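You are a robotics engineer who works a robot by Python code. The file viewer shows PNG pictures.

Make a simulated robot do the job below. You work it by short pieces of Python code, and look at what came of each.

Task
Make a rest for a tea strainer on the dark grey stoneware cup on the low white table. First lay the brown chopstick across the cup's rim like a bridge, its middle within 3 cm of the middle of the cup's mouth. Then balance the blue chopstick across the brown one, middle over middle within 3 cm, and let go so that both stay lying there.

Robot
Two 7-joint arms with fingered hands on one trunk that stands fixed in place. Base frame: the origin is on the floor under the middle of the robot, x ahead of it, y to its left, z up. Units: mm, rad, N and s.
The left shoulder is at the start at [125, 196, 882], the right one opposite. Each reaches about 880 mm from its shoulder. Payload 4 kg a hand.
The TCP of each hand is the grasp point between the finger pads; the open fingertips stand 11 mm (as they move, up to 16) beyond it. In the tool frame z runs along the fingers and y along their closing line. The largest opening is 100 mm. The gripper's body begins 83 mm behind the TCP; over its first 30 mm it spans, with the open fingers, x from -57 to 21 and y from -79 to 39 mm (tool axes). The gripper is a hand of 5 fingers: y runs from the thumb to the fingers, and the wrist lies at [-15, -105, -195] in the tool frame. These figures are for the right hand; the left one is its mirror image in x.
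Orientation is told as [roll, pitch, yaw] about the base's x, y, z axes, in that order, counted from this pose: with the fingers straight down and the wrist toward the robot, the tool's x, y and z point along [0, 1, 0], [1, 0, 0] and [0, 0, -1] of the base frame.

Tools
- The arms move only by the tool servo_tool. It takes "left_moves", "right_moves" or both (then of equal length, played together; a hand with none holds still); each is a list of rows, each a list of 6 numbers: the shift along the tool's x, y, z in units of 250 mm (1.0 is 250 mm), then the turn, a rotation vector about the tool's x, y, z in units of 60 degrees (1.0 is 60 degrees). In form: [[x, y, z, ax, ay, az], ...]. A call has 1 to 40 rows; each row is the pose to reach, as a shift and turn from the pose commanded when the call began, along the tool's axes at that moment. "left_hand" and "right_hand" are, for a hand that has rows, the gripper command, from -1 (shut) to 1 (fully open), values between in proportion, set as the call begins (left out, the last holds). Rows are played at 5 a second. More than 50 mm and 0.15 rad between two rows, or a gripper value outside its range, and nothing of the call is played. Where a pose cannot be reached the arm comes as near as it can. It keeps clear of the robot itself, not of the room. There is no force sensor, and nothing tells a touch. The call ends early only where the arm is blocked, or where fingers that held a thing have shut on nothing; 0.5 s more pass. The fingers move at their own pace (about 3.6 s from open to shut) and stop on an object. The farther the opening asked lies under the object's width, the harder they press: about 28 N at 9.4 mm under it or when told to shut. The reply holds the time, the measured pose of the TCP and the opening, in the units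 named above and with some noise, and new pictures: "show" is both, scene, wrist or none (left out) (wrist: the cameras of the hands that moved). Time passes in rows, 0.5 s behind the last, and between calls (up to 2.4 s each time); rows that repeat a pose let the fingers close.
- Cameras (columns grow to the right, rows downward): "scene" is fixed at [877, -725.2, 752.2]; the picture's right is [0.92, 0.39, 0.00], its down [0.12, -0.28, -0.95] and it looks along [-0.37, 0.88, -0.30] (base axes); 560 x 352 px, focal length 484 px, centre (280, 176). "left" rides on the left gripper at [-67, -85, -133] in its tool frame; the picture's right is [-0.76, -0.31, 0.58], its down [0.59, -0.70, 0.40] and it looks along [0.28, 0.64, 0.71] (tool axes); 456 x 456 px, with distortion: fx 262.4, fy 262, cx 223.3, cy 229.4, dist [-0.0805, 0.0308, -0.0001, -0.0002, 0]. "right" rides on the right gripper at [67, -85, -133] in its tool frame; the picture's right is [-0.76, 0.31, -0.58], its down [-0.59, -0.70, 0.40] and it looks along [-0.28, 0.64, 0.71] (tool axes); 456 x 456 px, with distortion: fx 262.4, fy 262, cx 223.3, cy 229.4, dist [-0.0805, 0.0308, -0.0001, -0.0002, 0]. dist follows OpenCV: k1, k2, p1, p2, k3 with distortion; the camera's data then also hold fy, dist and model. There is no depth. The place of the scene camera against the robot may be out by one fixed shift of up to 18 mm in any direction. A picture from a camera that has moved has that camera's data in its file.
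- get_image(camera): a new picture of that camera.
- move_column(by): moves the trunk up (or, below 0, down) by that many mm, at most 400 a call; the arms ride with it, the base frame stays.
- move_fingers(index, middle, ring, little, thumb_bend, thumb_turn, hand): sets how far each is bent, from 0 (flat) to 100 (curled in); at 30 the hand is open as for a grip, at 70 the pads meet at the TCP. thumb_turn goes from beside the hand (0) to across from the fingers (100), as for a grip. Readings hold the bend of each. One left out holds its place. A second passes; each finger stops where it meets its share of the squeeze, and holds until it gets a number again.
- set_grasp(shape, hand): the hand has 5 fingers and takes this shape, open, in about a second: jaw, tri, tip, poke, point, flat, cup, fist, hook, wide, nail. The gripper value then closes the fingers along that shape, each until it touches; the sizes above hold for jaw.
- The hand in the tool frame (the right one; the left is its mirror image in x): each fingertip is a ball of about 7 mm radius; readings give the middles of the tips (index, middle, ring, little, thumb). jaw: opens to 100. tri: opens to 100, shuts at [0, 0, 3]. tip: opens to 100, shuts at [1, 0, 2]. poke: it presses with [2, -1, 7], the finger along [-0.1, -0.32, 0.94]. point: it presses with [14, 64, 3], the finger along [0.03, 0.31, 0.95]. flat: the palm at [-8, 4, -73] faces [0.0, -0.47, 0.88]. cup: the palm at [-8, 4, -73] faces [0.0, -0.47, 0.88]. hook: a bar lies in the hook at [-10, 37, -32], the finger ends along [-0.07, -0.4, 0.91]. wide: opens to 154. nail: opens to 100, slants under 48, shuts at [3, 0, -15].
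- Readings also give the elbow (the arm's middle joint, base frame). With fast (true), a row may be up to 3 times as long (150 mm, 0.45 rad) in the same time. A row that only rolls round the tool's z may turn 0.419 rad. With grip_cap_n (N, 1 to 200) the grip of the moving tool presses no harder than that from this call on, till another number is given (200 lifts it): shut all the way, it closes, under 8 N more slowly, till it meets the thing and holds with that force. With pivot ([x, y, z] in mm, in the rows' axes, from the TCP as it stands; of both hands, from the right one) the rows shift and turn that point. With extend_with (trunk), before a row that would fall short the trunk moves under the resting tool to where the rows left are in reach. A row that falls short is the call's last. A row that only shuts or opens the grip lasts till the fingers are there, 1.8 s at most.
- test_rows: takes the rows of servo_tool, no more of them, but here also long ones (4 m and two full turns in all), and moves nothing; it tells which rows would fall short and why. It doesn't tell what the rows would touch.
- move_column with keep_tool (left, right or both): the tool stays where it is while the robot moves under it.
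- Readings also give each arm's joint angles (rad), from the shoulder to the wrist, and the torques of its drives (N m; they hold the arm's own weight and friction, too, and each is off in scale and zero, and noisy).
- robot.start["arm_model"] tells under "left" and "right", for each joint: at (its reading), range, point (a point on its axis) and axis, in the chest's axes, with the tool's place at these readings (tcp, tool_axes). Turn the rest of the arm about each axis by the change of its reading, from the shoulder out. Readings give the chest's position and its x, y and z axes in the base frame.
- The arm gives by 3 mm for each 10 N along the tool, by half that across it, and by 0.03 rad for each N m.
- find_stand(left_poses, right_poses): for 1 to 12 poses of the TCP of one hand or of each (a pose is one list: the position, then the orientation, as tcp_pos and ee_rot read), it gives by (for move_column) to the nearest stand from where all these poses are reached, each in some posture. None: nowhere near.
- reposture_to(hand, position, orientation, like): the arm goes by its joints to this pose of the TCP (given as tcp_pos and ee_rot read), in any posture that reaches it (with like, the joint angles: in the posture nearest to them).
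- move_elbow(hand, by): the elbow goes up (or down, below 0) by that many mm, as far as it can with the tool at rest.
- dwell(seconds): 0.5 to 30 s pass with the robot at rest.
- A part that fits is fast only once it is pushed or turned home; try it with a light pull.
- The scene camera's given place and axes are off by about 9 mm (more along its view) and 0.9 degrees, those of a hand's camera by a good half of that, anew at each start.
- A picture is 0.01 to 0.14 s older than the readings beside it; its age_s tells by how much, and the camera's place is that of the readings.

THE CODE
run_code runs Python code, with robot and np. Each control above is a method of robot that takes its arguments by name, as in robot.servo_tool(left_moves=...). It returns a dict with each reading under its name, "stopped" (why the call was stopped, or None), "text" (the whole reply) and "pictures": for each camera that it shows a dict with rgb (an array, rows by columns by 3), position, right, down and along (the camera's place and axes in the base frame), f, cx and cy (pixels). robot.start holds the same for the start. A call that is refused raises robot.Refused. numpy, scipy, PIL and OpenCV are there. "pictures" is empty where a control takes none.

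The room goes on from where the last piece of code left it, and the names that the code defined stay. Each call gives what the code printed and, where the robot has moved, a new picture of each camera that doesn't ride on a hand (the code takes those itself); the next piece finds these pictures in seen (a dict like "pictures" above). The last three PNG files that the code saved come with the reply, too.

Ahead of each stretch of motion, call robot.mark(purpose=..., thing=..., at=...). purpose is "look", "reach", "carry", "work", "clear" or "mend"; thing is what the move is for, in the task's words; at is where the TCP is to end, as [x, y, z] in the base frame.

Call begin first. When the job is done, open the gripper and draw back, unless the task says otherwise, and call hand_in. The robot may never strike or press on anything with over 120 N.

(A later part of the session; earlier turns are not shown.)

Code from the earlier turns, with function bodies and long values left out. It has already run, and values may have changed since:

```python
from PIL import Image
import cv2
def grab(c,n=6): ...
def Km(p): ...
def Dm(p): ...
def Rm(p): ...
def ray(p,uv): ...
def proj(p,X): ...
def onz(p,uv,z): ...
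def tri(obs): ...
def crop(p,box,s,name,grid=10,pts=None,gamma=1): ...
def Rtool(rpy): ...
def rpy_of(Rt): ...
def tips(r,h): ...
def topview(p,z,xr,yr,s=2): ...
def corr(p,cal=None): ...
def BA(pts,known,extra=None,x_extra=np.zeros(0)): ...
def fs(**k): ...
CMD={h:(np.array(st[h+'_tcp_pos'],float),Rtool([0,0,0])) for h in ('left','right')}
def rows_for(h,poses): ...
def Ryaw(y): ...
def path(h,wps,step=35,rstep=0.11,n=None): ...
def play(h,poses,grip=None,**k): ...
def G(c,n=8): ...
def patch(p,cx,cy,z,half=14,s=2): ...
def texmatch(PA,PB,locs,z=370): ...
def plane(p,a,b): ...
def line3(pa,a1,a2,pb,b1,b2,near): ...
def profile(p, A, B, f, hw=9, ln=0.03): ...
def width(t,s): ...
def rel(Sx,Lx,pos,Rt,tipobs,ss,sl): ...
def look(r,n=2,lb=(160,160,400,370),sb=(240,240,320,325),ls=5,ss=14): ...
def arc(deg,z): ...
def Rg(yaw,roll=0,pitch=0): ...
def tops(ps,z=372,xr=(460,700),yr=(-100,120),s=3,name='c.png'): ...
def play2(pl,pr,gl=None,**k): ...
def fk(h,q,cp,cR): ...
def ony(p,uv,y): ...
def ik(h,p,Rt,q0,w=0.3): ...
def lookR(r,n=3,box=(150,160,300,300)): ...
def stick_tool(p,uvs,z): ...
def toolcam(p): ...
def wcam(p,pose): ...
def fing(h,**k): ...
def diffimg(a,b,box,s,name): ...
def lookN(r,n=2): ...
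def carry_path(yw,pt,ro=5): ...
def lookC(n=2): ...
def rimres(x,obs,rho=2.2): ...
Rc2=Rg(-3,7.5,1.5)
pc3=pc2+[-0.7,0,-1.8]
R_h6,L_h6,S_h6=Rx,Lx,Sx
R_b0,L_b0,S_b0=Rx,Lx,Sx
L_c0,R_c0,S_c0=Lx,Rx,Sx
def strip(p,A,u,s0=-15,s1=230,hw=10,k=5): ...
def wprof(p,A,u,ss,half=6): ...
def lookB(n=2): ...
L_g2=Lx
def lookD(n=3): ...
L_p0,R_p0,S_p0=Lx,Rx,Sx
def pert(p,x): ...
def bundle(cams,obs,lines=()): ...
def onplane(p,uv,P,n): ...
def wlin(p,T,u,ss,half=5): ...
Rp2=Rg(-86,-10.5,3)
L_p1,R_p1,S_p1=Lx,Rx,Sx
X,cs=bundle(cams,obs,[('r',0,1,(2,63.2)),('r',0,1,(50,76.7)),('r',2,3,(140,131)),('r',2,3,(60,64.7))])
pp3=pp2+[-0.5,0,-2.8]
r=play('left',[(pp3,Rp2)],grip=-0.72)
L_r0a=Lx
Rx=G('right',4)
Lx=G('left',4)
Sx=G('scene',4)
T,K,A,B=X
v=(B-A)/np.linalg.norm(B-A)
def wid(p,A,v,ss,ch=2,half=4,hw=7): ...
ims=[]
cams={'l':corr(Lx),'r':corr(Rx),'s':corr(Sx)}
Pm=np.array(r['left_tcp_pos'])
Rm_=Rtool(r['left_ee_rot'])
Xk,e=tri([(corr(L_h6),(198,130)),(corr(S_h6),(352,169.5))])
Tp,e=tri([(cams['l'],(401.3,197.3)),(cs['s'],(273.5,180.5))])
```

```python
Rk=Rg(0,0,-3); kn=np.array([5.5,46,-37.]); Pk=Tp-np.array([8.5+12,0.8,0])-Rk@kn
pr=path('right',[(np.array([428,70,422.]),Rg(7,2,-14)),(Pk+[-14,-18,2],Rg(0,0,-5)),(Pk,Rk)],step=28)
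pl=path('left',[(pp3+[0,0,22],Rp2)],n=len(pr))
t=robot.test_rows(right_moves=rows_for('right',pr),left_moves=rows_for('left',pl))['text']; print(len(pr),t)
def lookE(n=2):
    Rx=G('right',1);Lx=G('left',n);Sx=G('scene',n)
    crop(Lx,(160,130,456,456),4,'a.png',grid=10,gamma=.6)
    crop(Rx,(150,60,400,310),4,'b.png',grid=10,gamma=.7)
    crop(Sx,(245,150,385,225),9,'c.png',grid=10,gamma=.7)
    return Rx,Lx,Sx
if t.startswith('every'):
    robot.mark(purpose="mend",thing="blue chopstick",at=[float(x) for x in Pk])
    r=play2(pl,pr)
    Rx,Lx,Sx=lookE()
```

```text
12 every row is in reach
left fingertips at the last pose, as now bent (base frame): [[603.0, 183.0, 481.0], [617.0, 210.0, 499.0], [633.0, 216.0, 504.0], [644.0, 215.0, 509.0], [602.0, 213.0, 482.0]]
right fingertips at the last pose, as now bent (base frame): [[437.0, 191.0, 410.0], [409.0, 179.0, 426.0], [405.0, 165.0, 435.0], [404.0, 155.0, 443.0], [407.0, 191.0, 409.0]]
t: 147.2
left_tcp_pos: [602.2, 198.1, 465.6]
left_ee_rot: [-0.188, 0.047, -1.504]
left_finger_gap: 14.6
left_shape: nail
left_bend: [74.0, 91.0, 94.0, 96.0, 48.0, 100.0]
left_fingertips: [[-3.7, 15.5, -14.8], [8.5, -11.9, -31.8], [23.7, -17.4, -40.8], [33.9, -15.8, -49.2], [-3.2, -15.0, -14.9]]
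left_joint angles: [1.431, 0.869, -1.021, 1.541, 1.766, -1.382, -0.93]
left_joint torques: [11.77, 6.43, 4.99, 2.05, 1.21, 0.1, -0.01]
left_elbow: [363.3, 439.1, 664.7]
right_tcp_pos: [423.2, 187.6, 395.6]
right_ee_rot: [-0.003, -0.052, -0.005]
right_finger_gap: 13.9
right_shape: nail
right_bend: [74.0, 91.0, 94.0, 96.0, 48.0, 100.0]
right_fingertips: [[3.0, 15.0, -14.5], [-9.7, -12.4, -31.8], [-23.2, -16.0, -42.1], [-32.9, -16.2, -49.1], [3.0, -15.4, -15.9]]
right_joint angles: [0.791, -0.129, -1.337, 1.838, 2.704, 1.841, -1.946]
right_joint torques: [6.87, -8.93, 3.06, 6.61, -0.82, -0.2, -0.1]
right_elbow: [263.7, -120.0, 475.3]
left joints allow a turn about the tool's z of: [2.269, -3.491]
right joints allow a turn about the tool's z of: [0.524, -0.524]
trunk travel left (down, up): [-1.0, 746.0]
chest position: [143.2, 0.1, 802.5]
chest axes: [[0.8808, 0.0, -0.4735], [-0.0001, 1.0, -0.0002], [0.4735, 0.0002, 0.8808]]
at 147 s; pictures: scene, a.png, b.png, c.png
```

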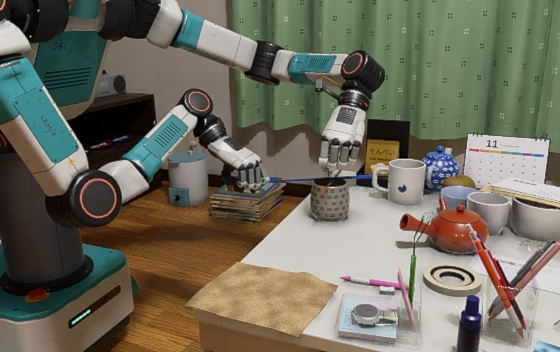

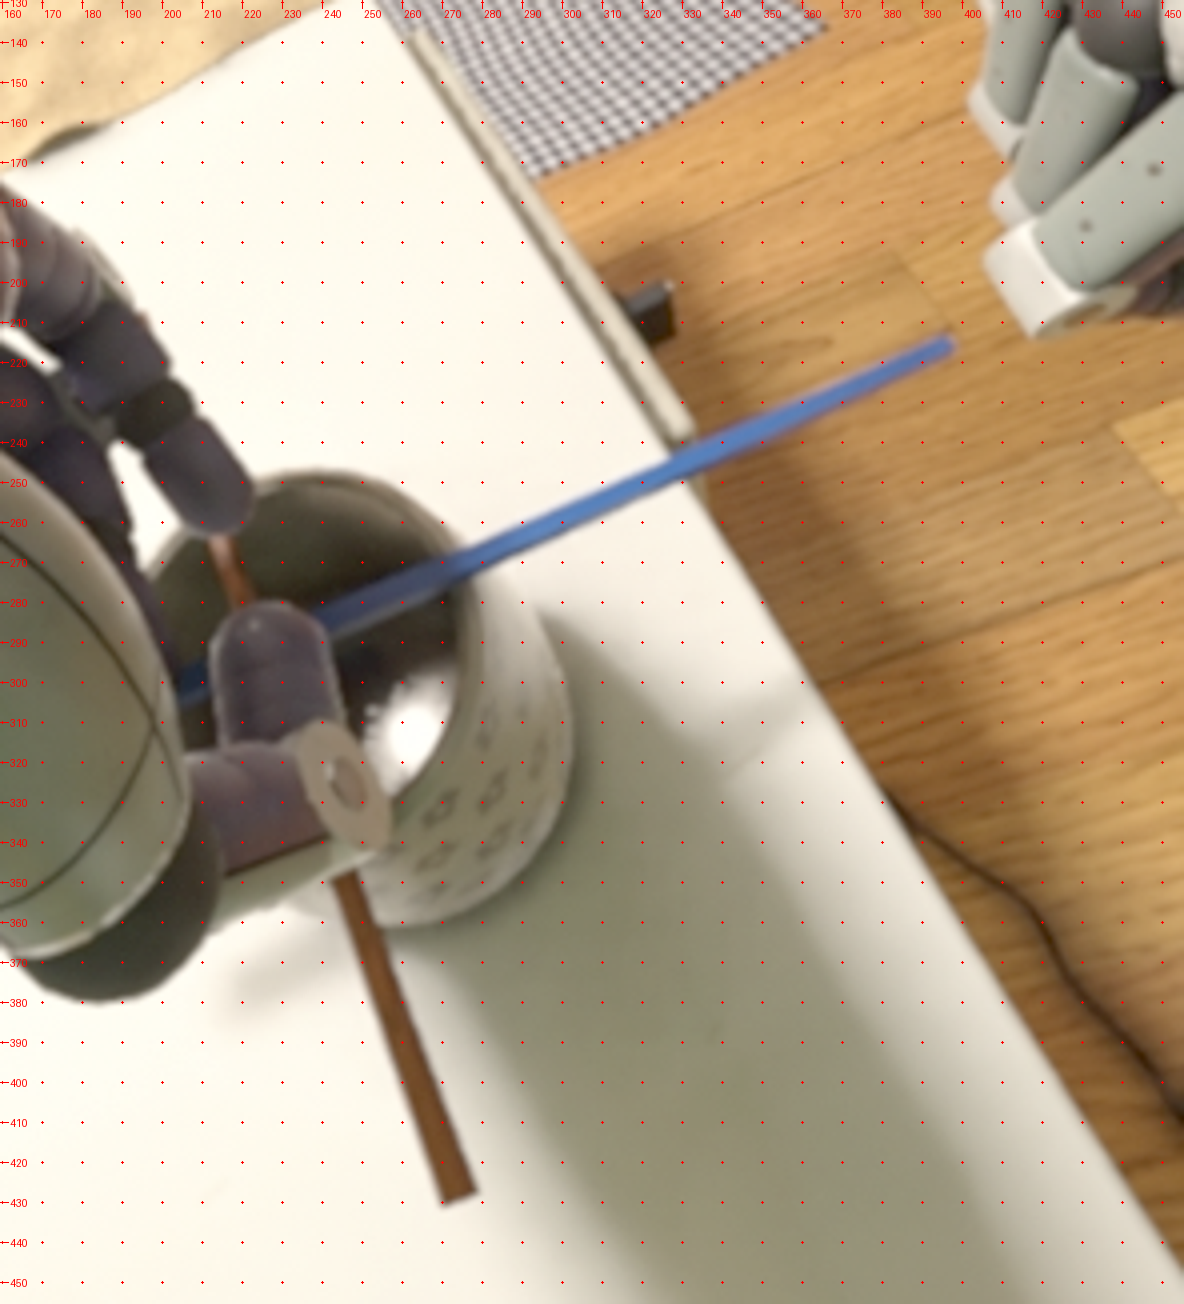

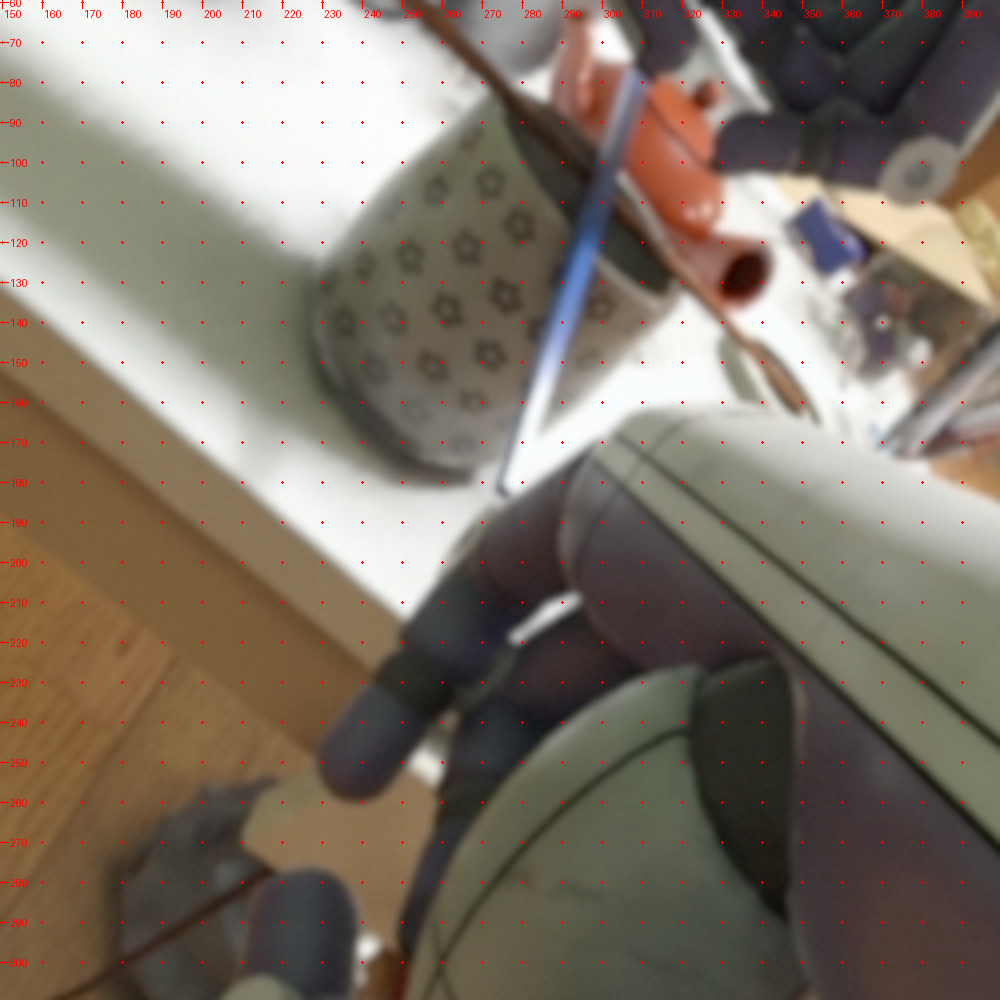

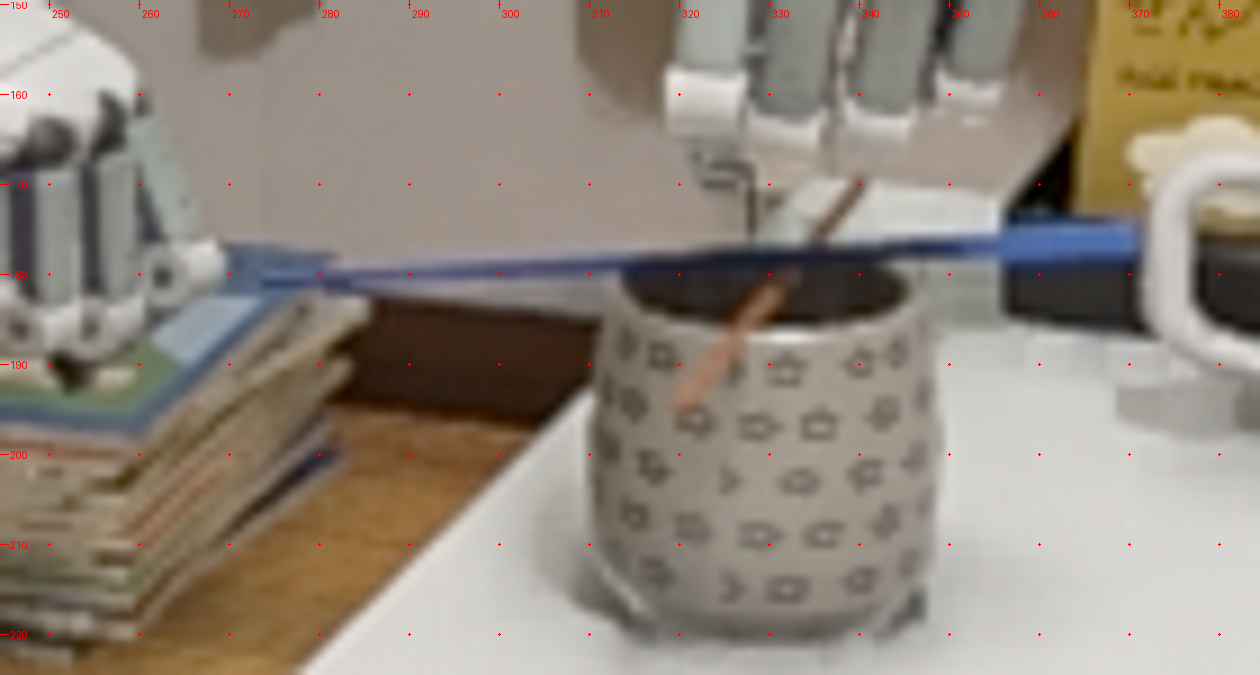

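```python
L_e0,R_e0,S_e0=Lx,Rx,Sx
cams={'l':corr(Lx),'r':corr(Rx),'s':corr(Sx)}
crop(Lx,(385,175,450,230),16,'a.png',grid=5,gamma=.8)
crop(Rx,(225,30,365,215),6,'b.png',grid=10,gamma=.8)
crop(Lx,(80,310,140,370),12,'c.png',grid=5,gamma=.8)
Tp,e=tri([(cams['l'],(397,215)),(cs['s'],(273.5,180.6))]); print(Tp,e)
Kc,e=tri([(cams['l'],(433,206.5)),(cs['s'],(265.2,178.4))]); print(Kc,e)
for uv in [(405.5,196),(412,205),(418,213.5)]: print(onz(cams['l'],uv,Tp[2]-3.5))
```

```text
[486.67559474 194.85333825 433.66373594] [array([ 0.4, -0.4]), array([0.2, 0.1])]
[465.25568642 200.53019823 434.37066663] [array([ 1.3, -1.3]), array([0.4, 0.3])]
[472.33365635 183.45848314 430.16373594]
[473.44681325 191.72175875 430.16373594]
[474.50399931 199.12151418 430.16373594]
at 147 s; pictures: a.png, b.png, c.png
```

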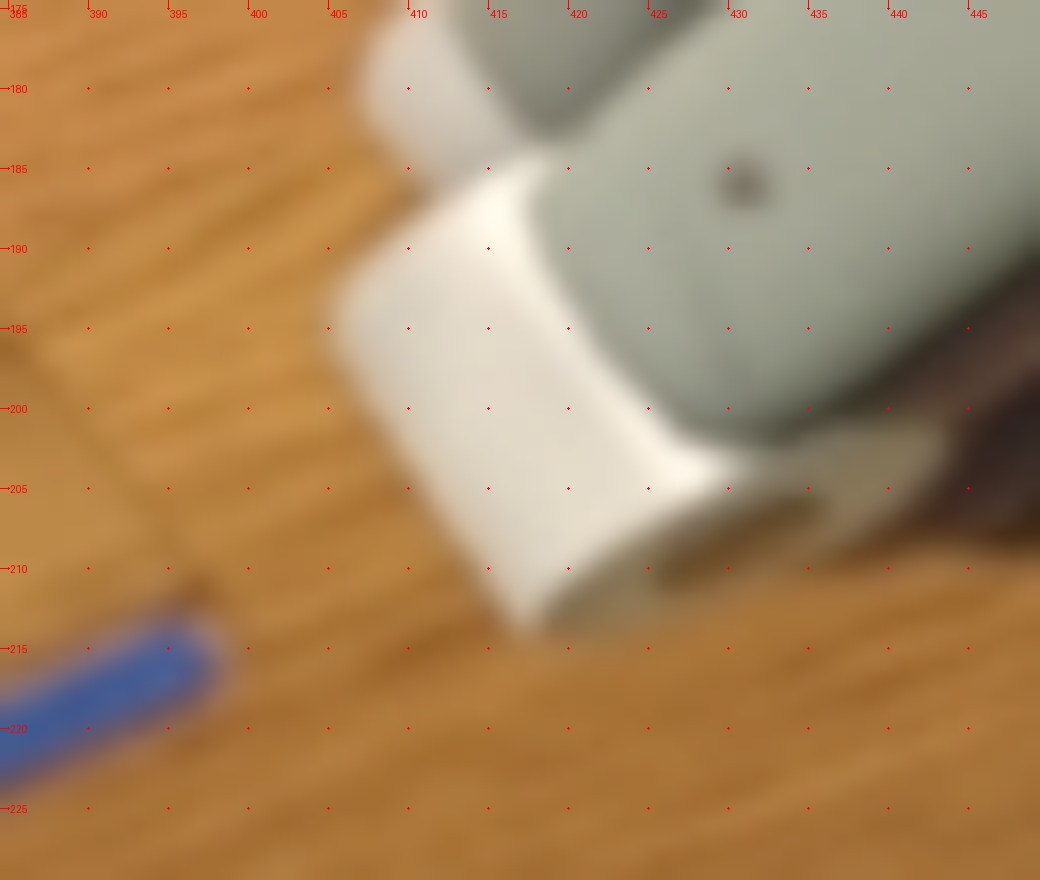

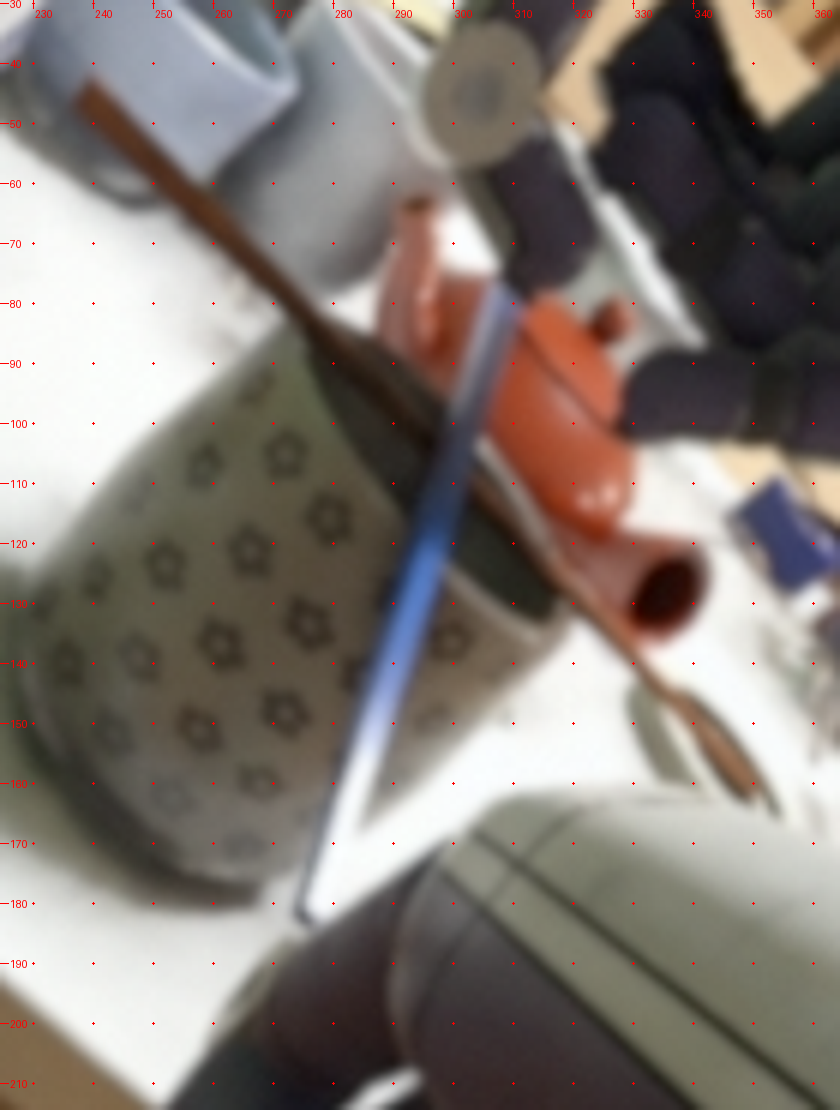

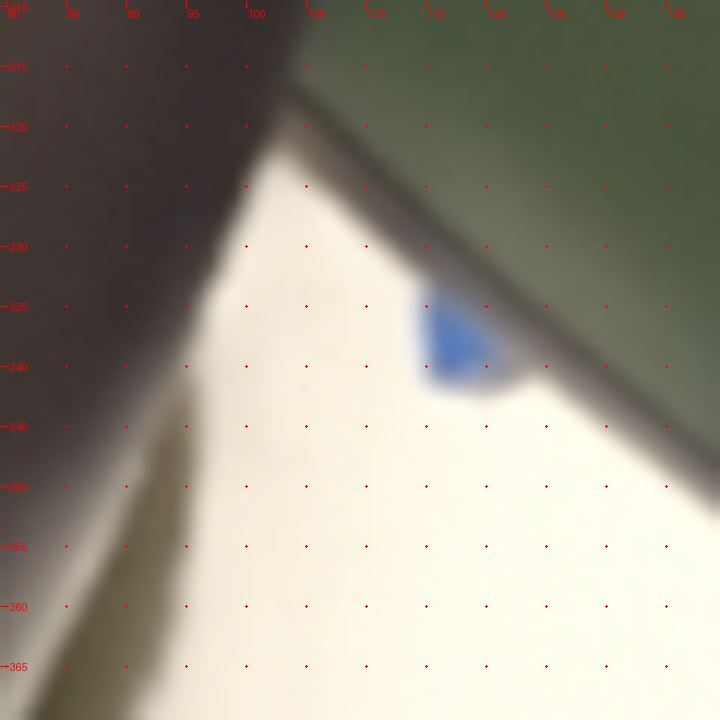

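```python
obs={'T':{'l':(397.3,215.3),'s':(273.5,180.6),'r':(277.5,182)},'K':{'l':(117.5,338),'s':(371,176),'r':(309,79)},
     'A':{'l':(274.3,429.3),'s':(339.8,169.6),'r':(238.7,45)},'B':{'l':(194.5,208),'s':(319.8,194.4)}}
X,cs=bundle(cams,obs,[('r',2,3,(345,157)),('l',2,3,(216,270))])
T0,K0,A0,B0=X; u0=(K0-T0)/np.linalg.norm(K0-T0); v0=(B0-A0)/np.linalg.norm(B0-A0); CL=cams['l']
def shift(a,b,c,h=7,ch=None):
    f=lambda p:(p['rgb'][...,2].astype(np.float32)-p['rgb'][...,0])/p['rgb'].mean() if ch=='b' else p['rgb'][...,1].astype(np.float32)/p['rgb'].mean()
    k=8; s=9; x,y=c
    A_=cv2.resize(f(a)[y-h:y+h+1,x-h:x+h+1].astype(np.float32),None,fx=k,fy=k,interpolation=cv2.INTER_CUBIC)
    B_=cv2.resize(f(b)[y-h-s:y+h+s+1,x-h-s:x+h+s+1].astype(np.float32),None,fx=k,fy=k,interpolation=cv2.INTER_CUBIC)
    m=cv2.matchTemplate(B_,A_,cv2.TM_CCOEFF_NORMED); j,i=np.unravel_index(m.argmax(),m.shape); return np.array([i/k-s,j/k-s]),m.max()
def track(Lx):
    ref,_=shift(L_e0,Lx,(278,345),h=22)
    out={}
    for nm,c,P,e1,e2,ch in [('tip',(395,216),T0,u0,-v0,'b'),('brownEnd',(274,428),A0,np.array([1.,0,0]),-v0,None)]:
        s_,q=shift(L_e0,Lx,c,ch=ch); J=(proj(CL,[P+e1,P+e2])-proj(CL,[P])).T
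        out[nm]=(np.linalg.solve(J,s_-ref).round(2).tolist(),round(float(q),2))
    print('ref',ref,out); return out
dirp=np.array([1,0.04,0.])
P0k=Pk+[0,2.2,0]
robot.mark(purpose="work",thing="blue chopstick",at=[float(x) for x in P0k+dirp*12.5])
r=play('right',[(P0k+dirp*a,Rk) for a in (5,9,11.2,12.5)])
Rx,Lx,Sx=lookE(); track(Lx); crop(Lx,(375,180,440,235),16,'b.png',grid=5,gamma=.8)
```

```text
[[488.1 196.2 436.2]
 [696.8 201.7 462. ]
 [611.  280.8 448.4]
 [618.8 111.9 447.6]] cost 29.4 len 210.4 169.1
s blue 127.7 s brown 81.4 dz centres 3.9 tilt 7.05 angle 88.9
t 148.3 stopped None pos [434.0, 190.4, 394.6] rot [-0.001, -0.052, -0.003] gap 13.9 
 tips [[3.0, 15.0, -14.5], [-9.7, -12.4, -31.8], [-23.2, -16.0, -42.1], [-32.9, -16.2, -49.1], [3.0, -15.4, -15.9]] bend [74.0, 91.0, 94.0, 96.0, 48.0, 100.0] 
 q [0.855, -0.126, -1.353, 1.806, 2.773, 1.838, -1.901] tau [7.79, -8.75, 3.27, 6.52, -0.76, -0.22, -0.06] elbow [283.8, -122.4, 479.1] chest [141.4, 0.1, 803.6]
ref [0.5 0. ] {'tip': ([2.08, -0.04], 0.83), 'brownEnd': ([-0.11, -0.08], 1.0)}
at 149 s; pictures: scene, a.png, c.png, b.png
```

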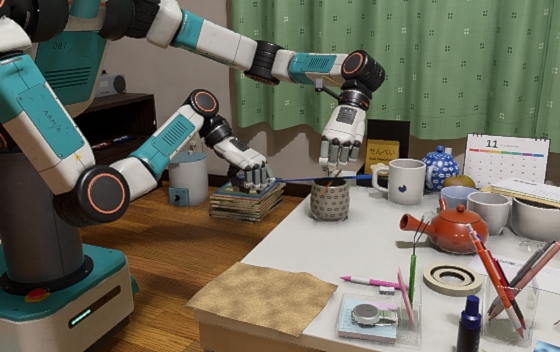

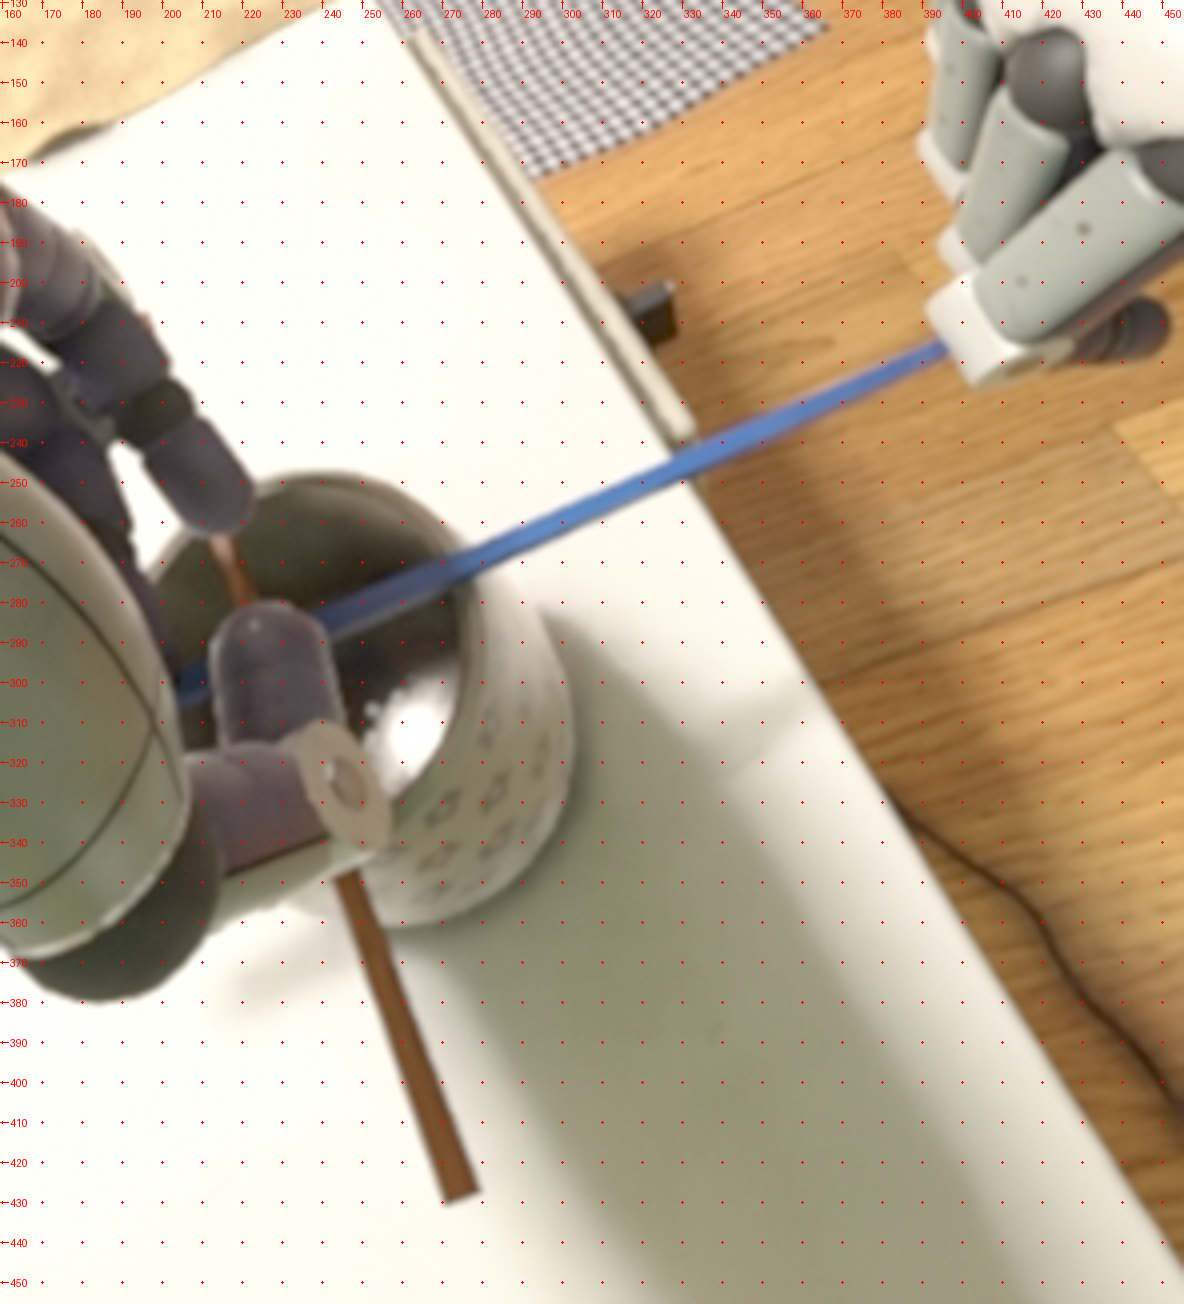

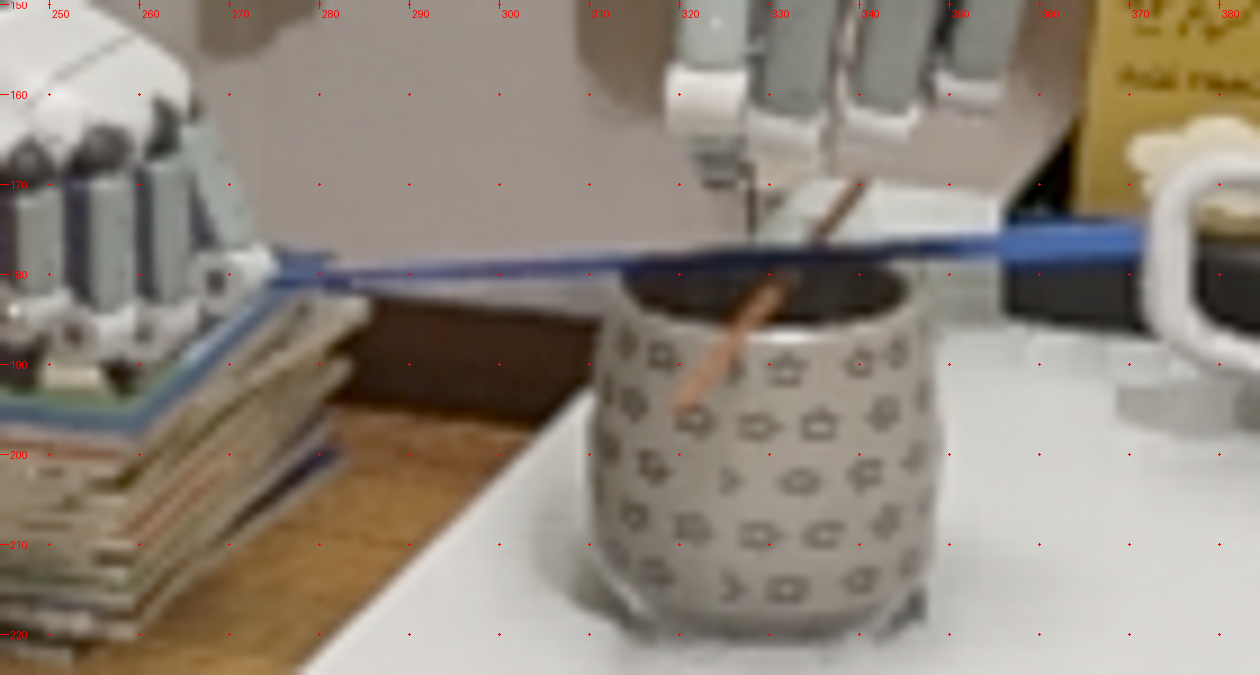

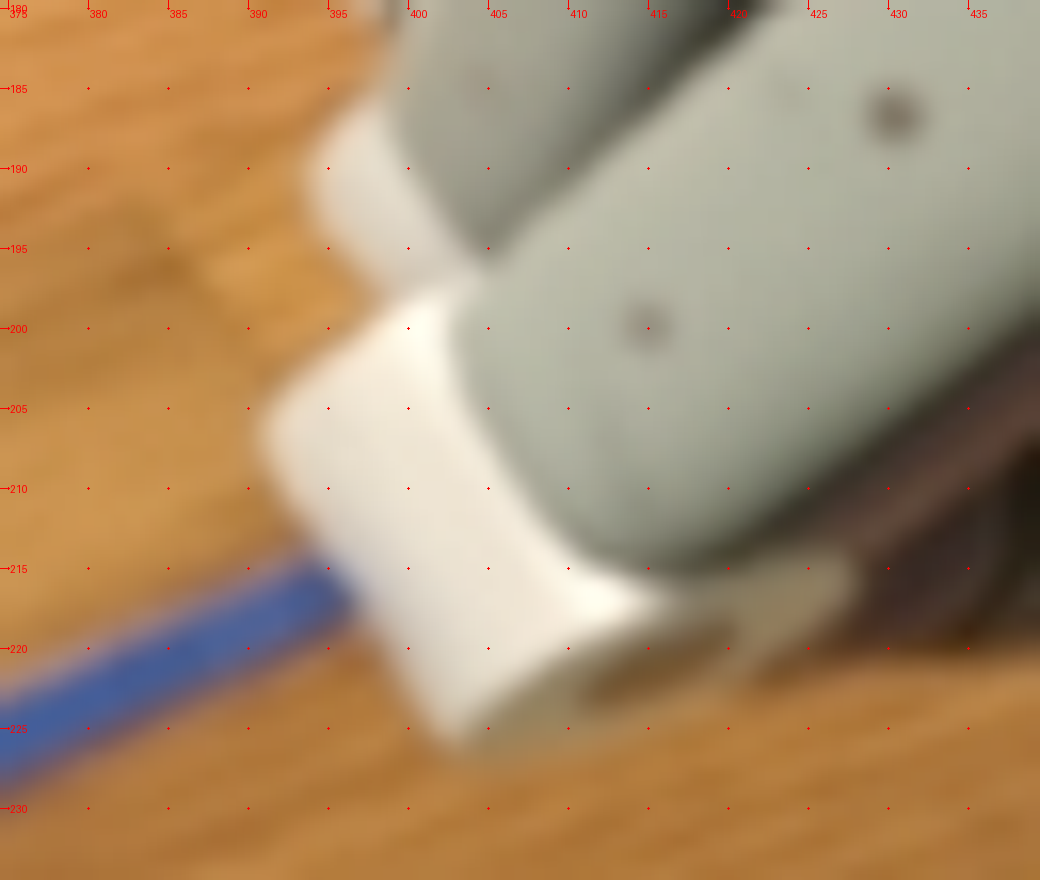

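```python
def thick(Lx):
    def edge(p):
        pr=p['rgb'][338:341,100:124,0].astype(float).mean(0); th=(pr[:3].mean()+pr.min())/2; i=np.where(pr<th)[0][0]
        return 100+i-1+(pr[i-1]-th)/(pr[i-1]-pr[i])
    ref,_=shift(L_e0,Lx,(278,345),h=22); J=(proj(CL,[K0+u0])-proj(CL,[K0]))[0]
    print('thick end moved',round((edge(Lx)-edge(L_e0)-ref[0])/J[0],2))
thick(Lx)
r=play('right',[(P0k+dirp*9.5,Rk)])
Rx,Lx,Sx=lookE(); track(Lx); thick(Lx); crop(Lx,(375,180,440,235),16,'b.png',grid=5,gamma=.8)
```

```text
thick end moved 0.63
t 149.8 stopped None pos [432.1, 191.0, 393.7] rot [-0.001, -0.055, -0.001] gap 13.9 
 tips [[3.0, 15.0, -14.5], [-9.7, -12.4, -31.8], [-23.2, -16.0, -42.1], [-32.9, -16.2, -49.1], [3.0, -15.4, -15.9]] bend [74.0, 91.0, 94.0, 96.0, 48.0, 100.0] 
 q [0.85, -0.124, -1.358, 1.812, 2.768, 1.841, -1.899] tau [7.31, -9.01, 3.25, 6.37, -0.82, -0.25, 0.05] elbow [285.9, -124.0, 485.0] chest [141.4, 0.1, 803.6]
ref [0.5 0. ] {'tip': ([1.7, -0.06], 0.97), 'brownEnd': ([-0.16, -0.19], 1.0)}
thick end moved 0.53
at 150 s; pictures: scene, a.png, c.png, b.png
```

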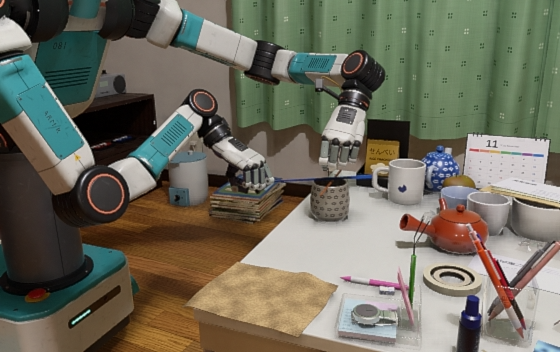

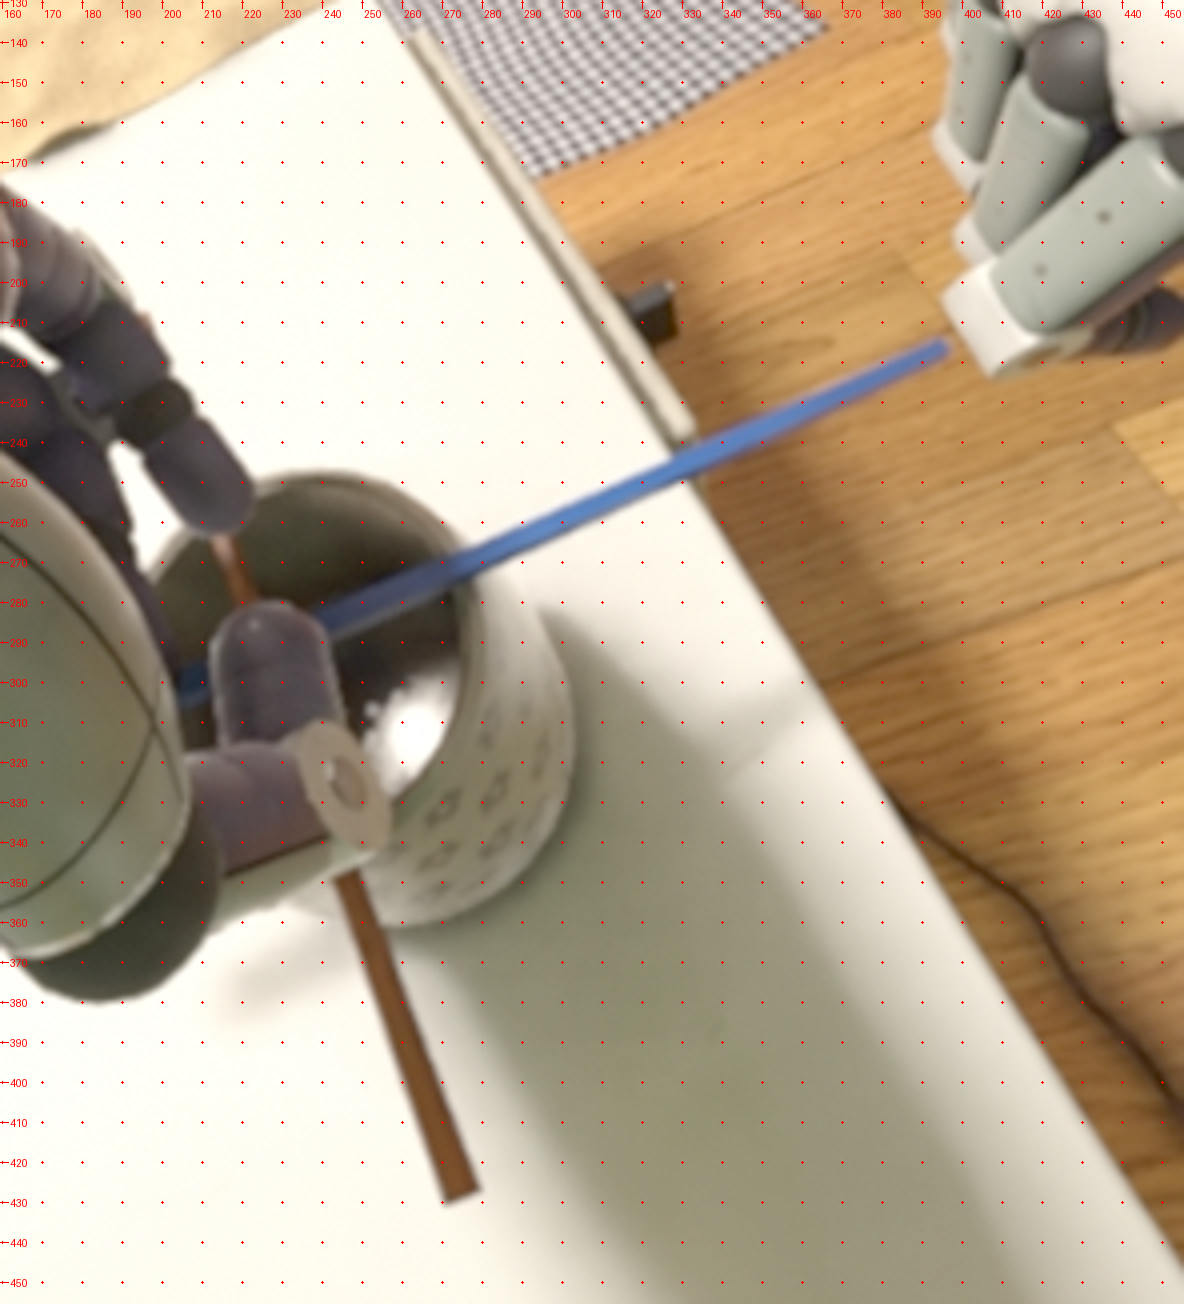

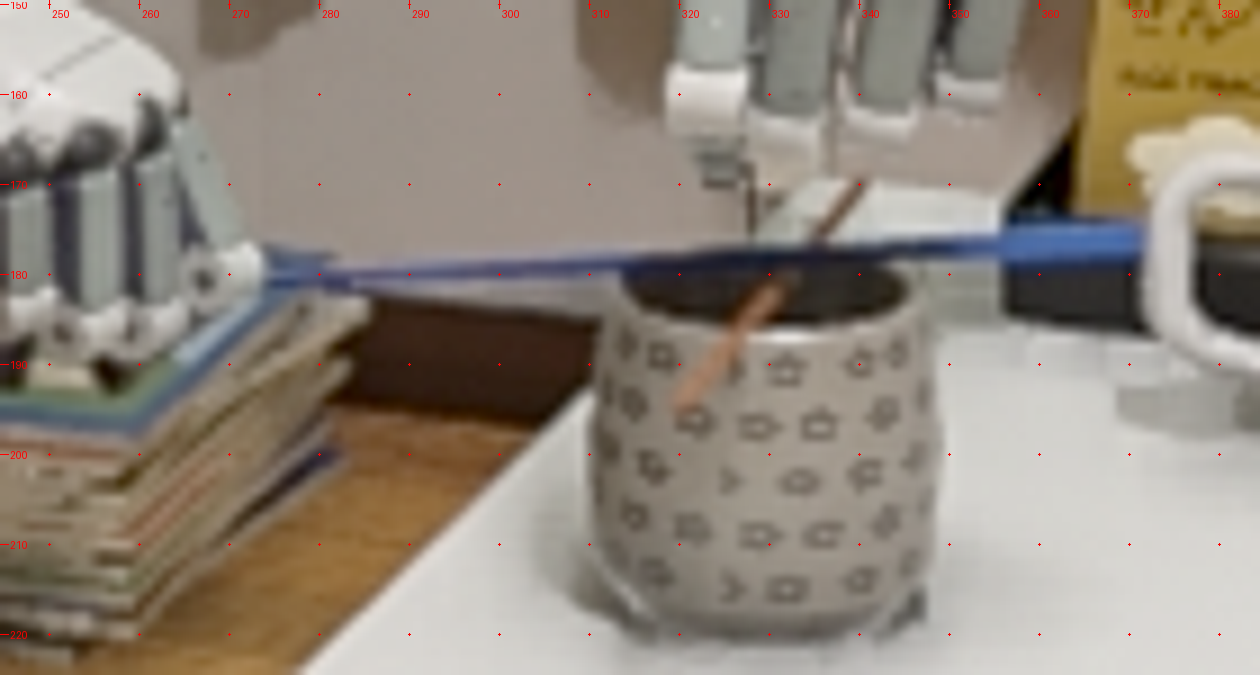

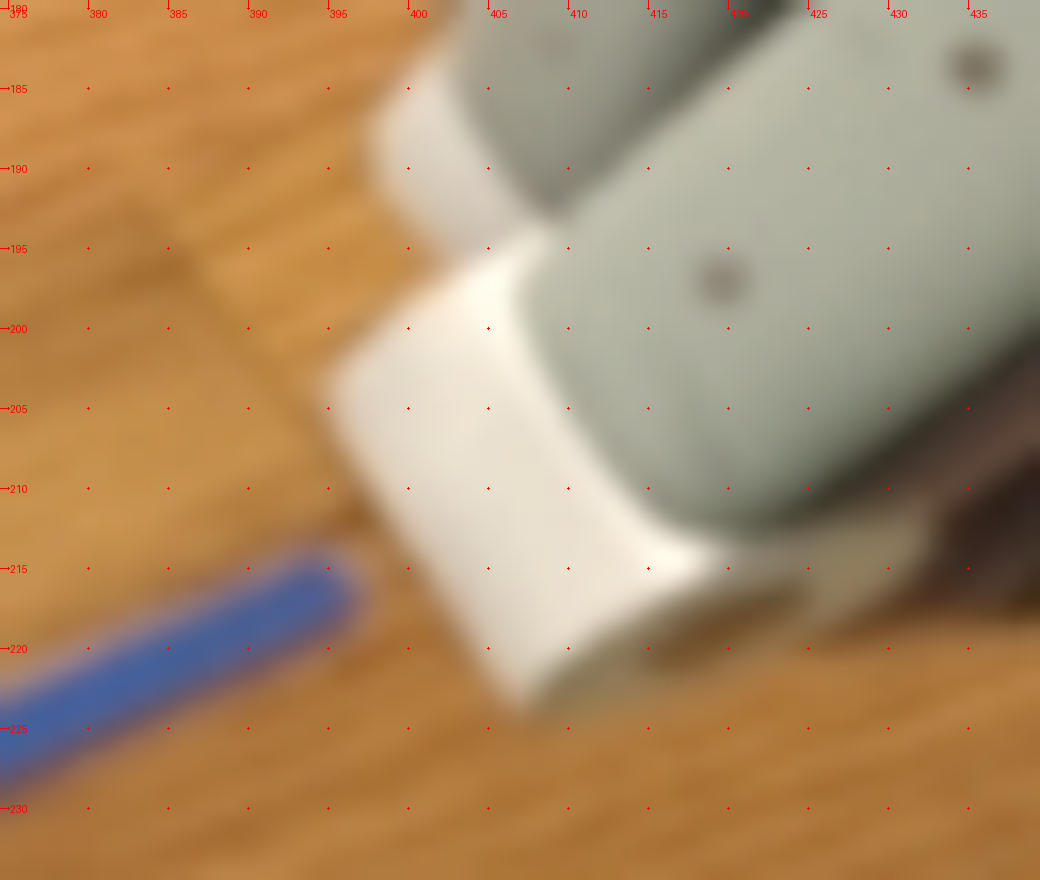

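```python
def tipS(p):
    q=dict(CL,rgb=p['rgb']); im,_=strip(q,T0,u0,s0=-10,s1=60,hw=8); b=(im[...,2]-im[...,0])/im.mean()
    t=np.arange(-8,8,.2); w=np.clip(b[:,200:300].mean(1),0,None)
    if w.sum()<1: return None,None
    c=(w@t)/w.sum(); j=int(round((c+8)*5)); pr=b[max(j-3,0):j+4].mean(0); th=(pr[250:].mean()+b[:8,:40].mean())/2
    i=np.where(pr<th)[0]; i=i[i<250][-1]
    return round(i/5-10,1),round(c,2)
s00,c00=tipS(L_e0); print('start',s00,c00,'now',tipS(Lx))
a_cmd=12.5
def nudge(step=1.3):
    global a_cmd
    a_cmd+=step
    robot.mark(purpose="work",thing="blue chopstick",at=[float(x) for x in P0k+dirp*a_cmd])
    ps=[(P0k+dirp*a,Rk) for a in (a_cmd-1,a_cmd,a_cmd,a_cmd-2.2)]
    r=robot.servo_tool(right_moves=rows_for('right',ps)); CMD['right']=ps[-1]
    Lx=G('left',1); s_,c=tipS(Lx); print('t',r['t'],r['stopped'],'cmd',round(a_cmd,1),'tip',s_,c)
    return r,(r['stopped'] is not None or s_ is None or abs(c-c00)>0.9)
for i in range(3):
    r,done=nudge()
    if done: break
Rx,Lx,Sx=lookE(); track(Lx); print(tipS(Lx))
```

```text
start -0.2 -0.09 now (np.float64(1.4), np.float64(0.05))
t 151.0 None cmd 13.8 tip 3.0 0.51
t 152.0 None cmd 15.1 tip 4.0 0.52
t 153.3 None cmd 16.4 tip 5.6 0.2
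ref [ 0.5   -0.125] {'tip': ([6.18, 0.27], 0.94), 'brownEnd': ([0.84, -0.05], 1.0)}
(np.float64(5.6), np.float64(0.2))
at 153 s; pictures: scene, a.png, b.png, c.png
```

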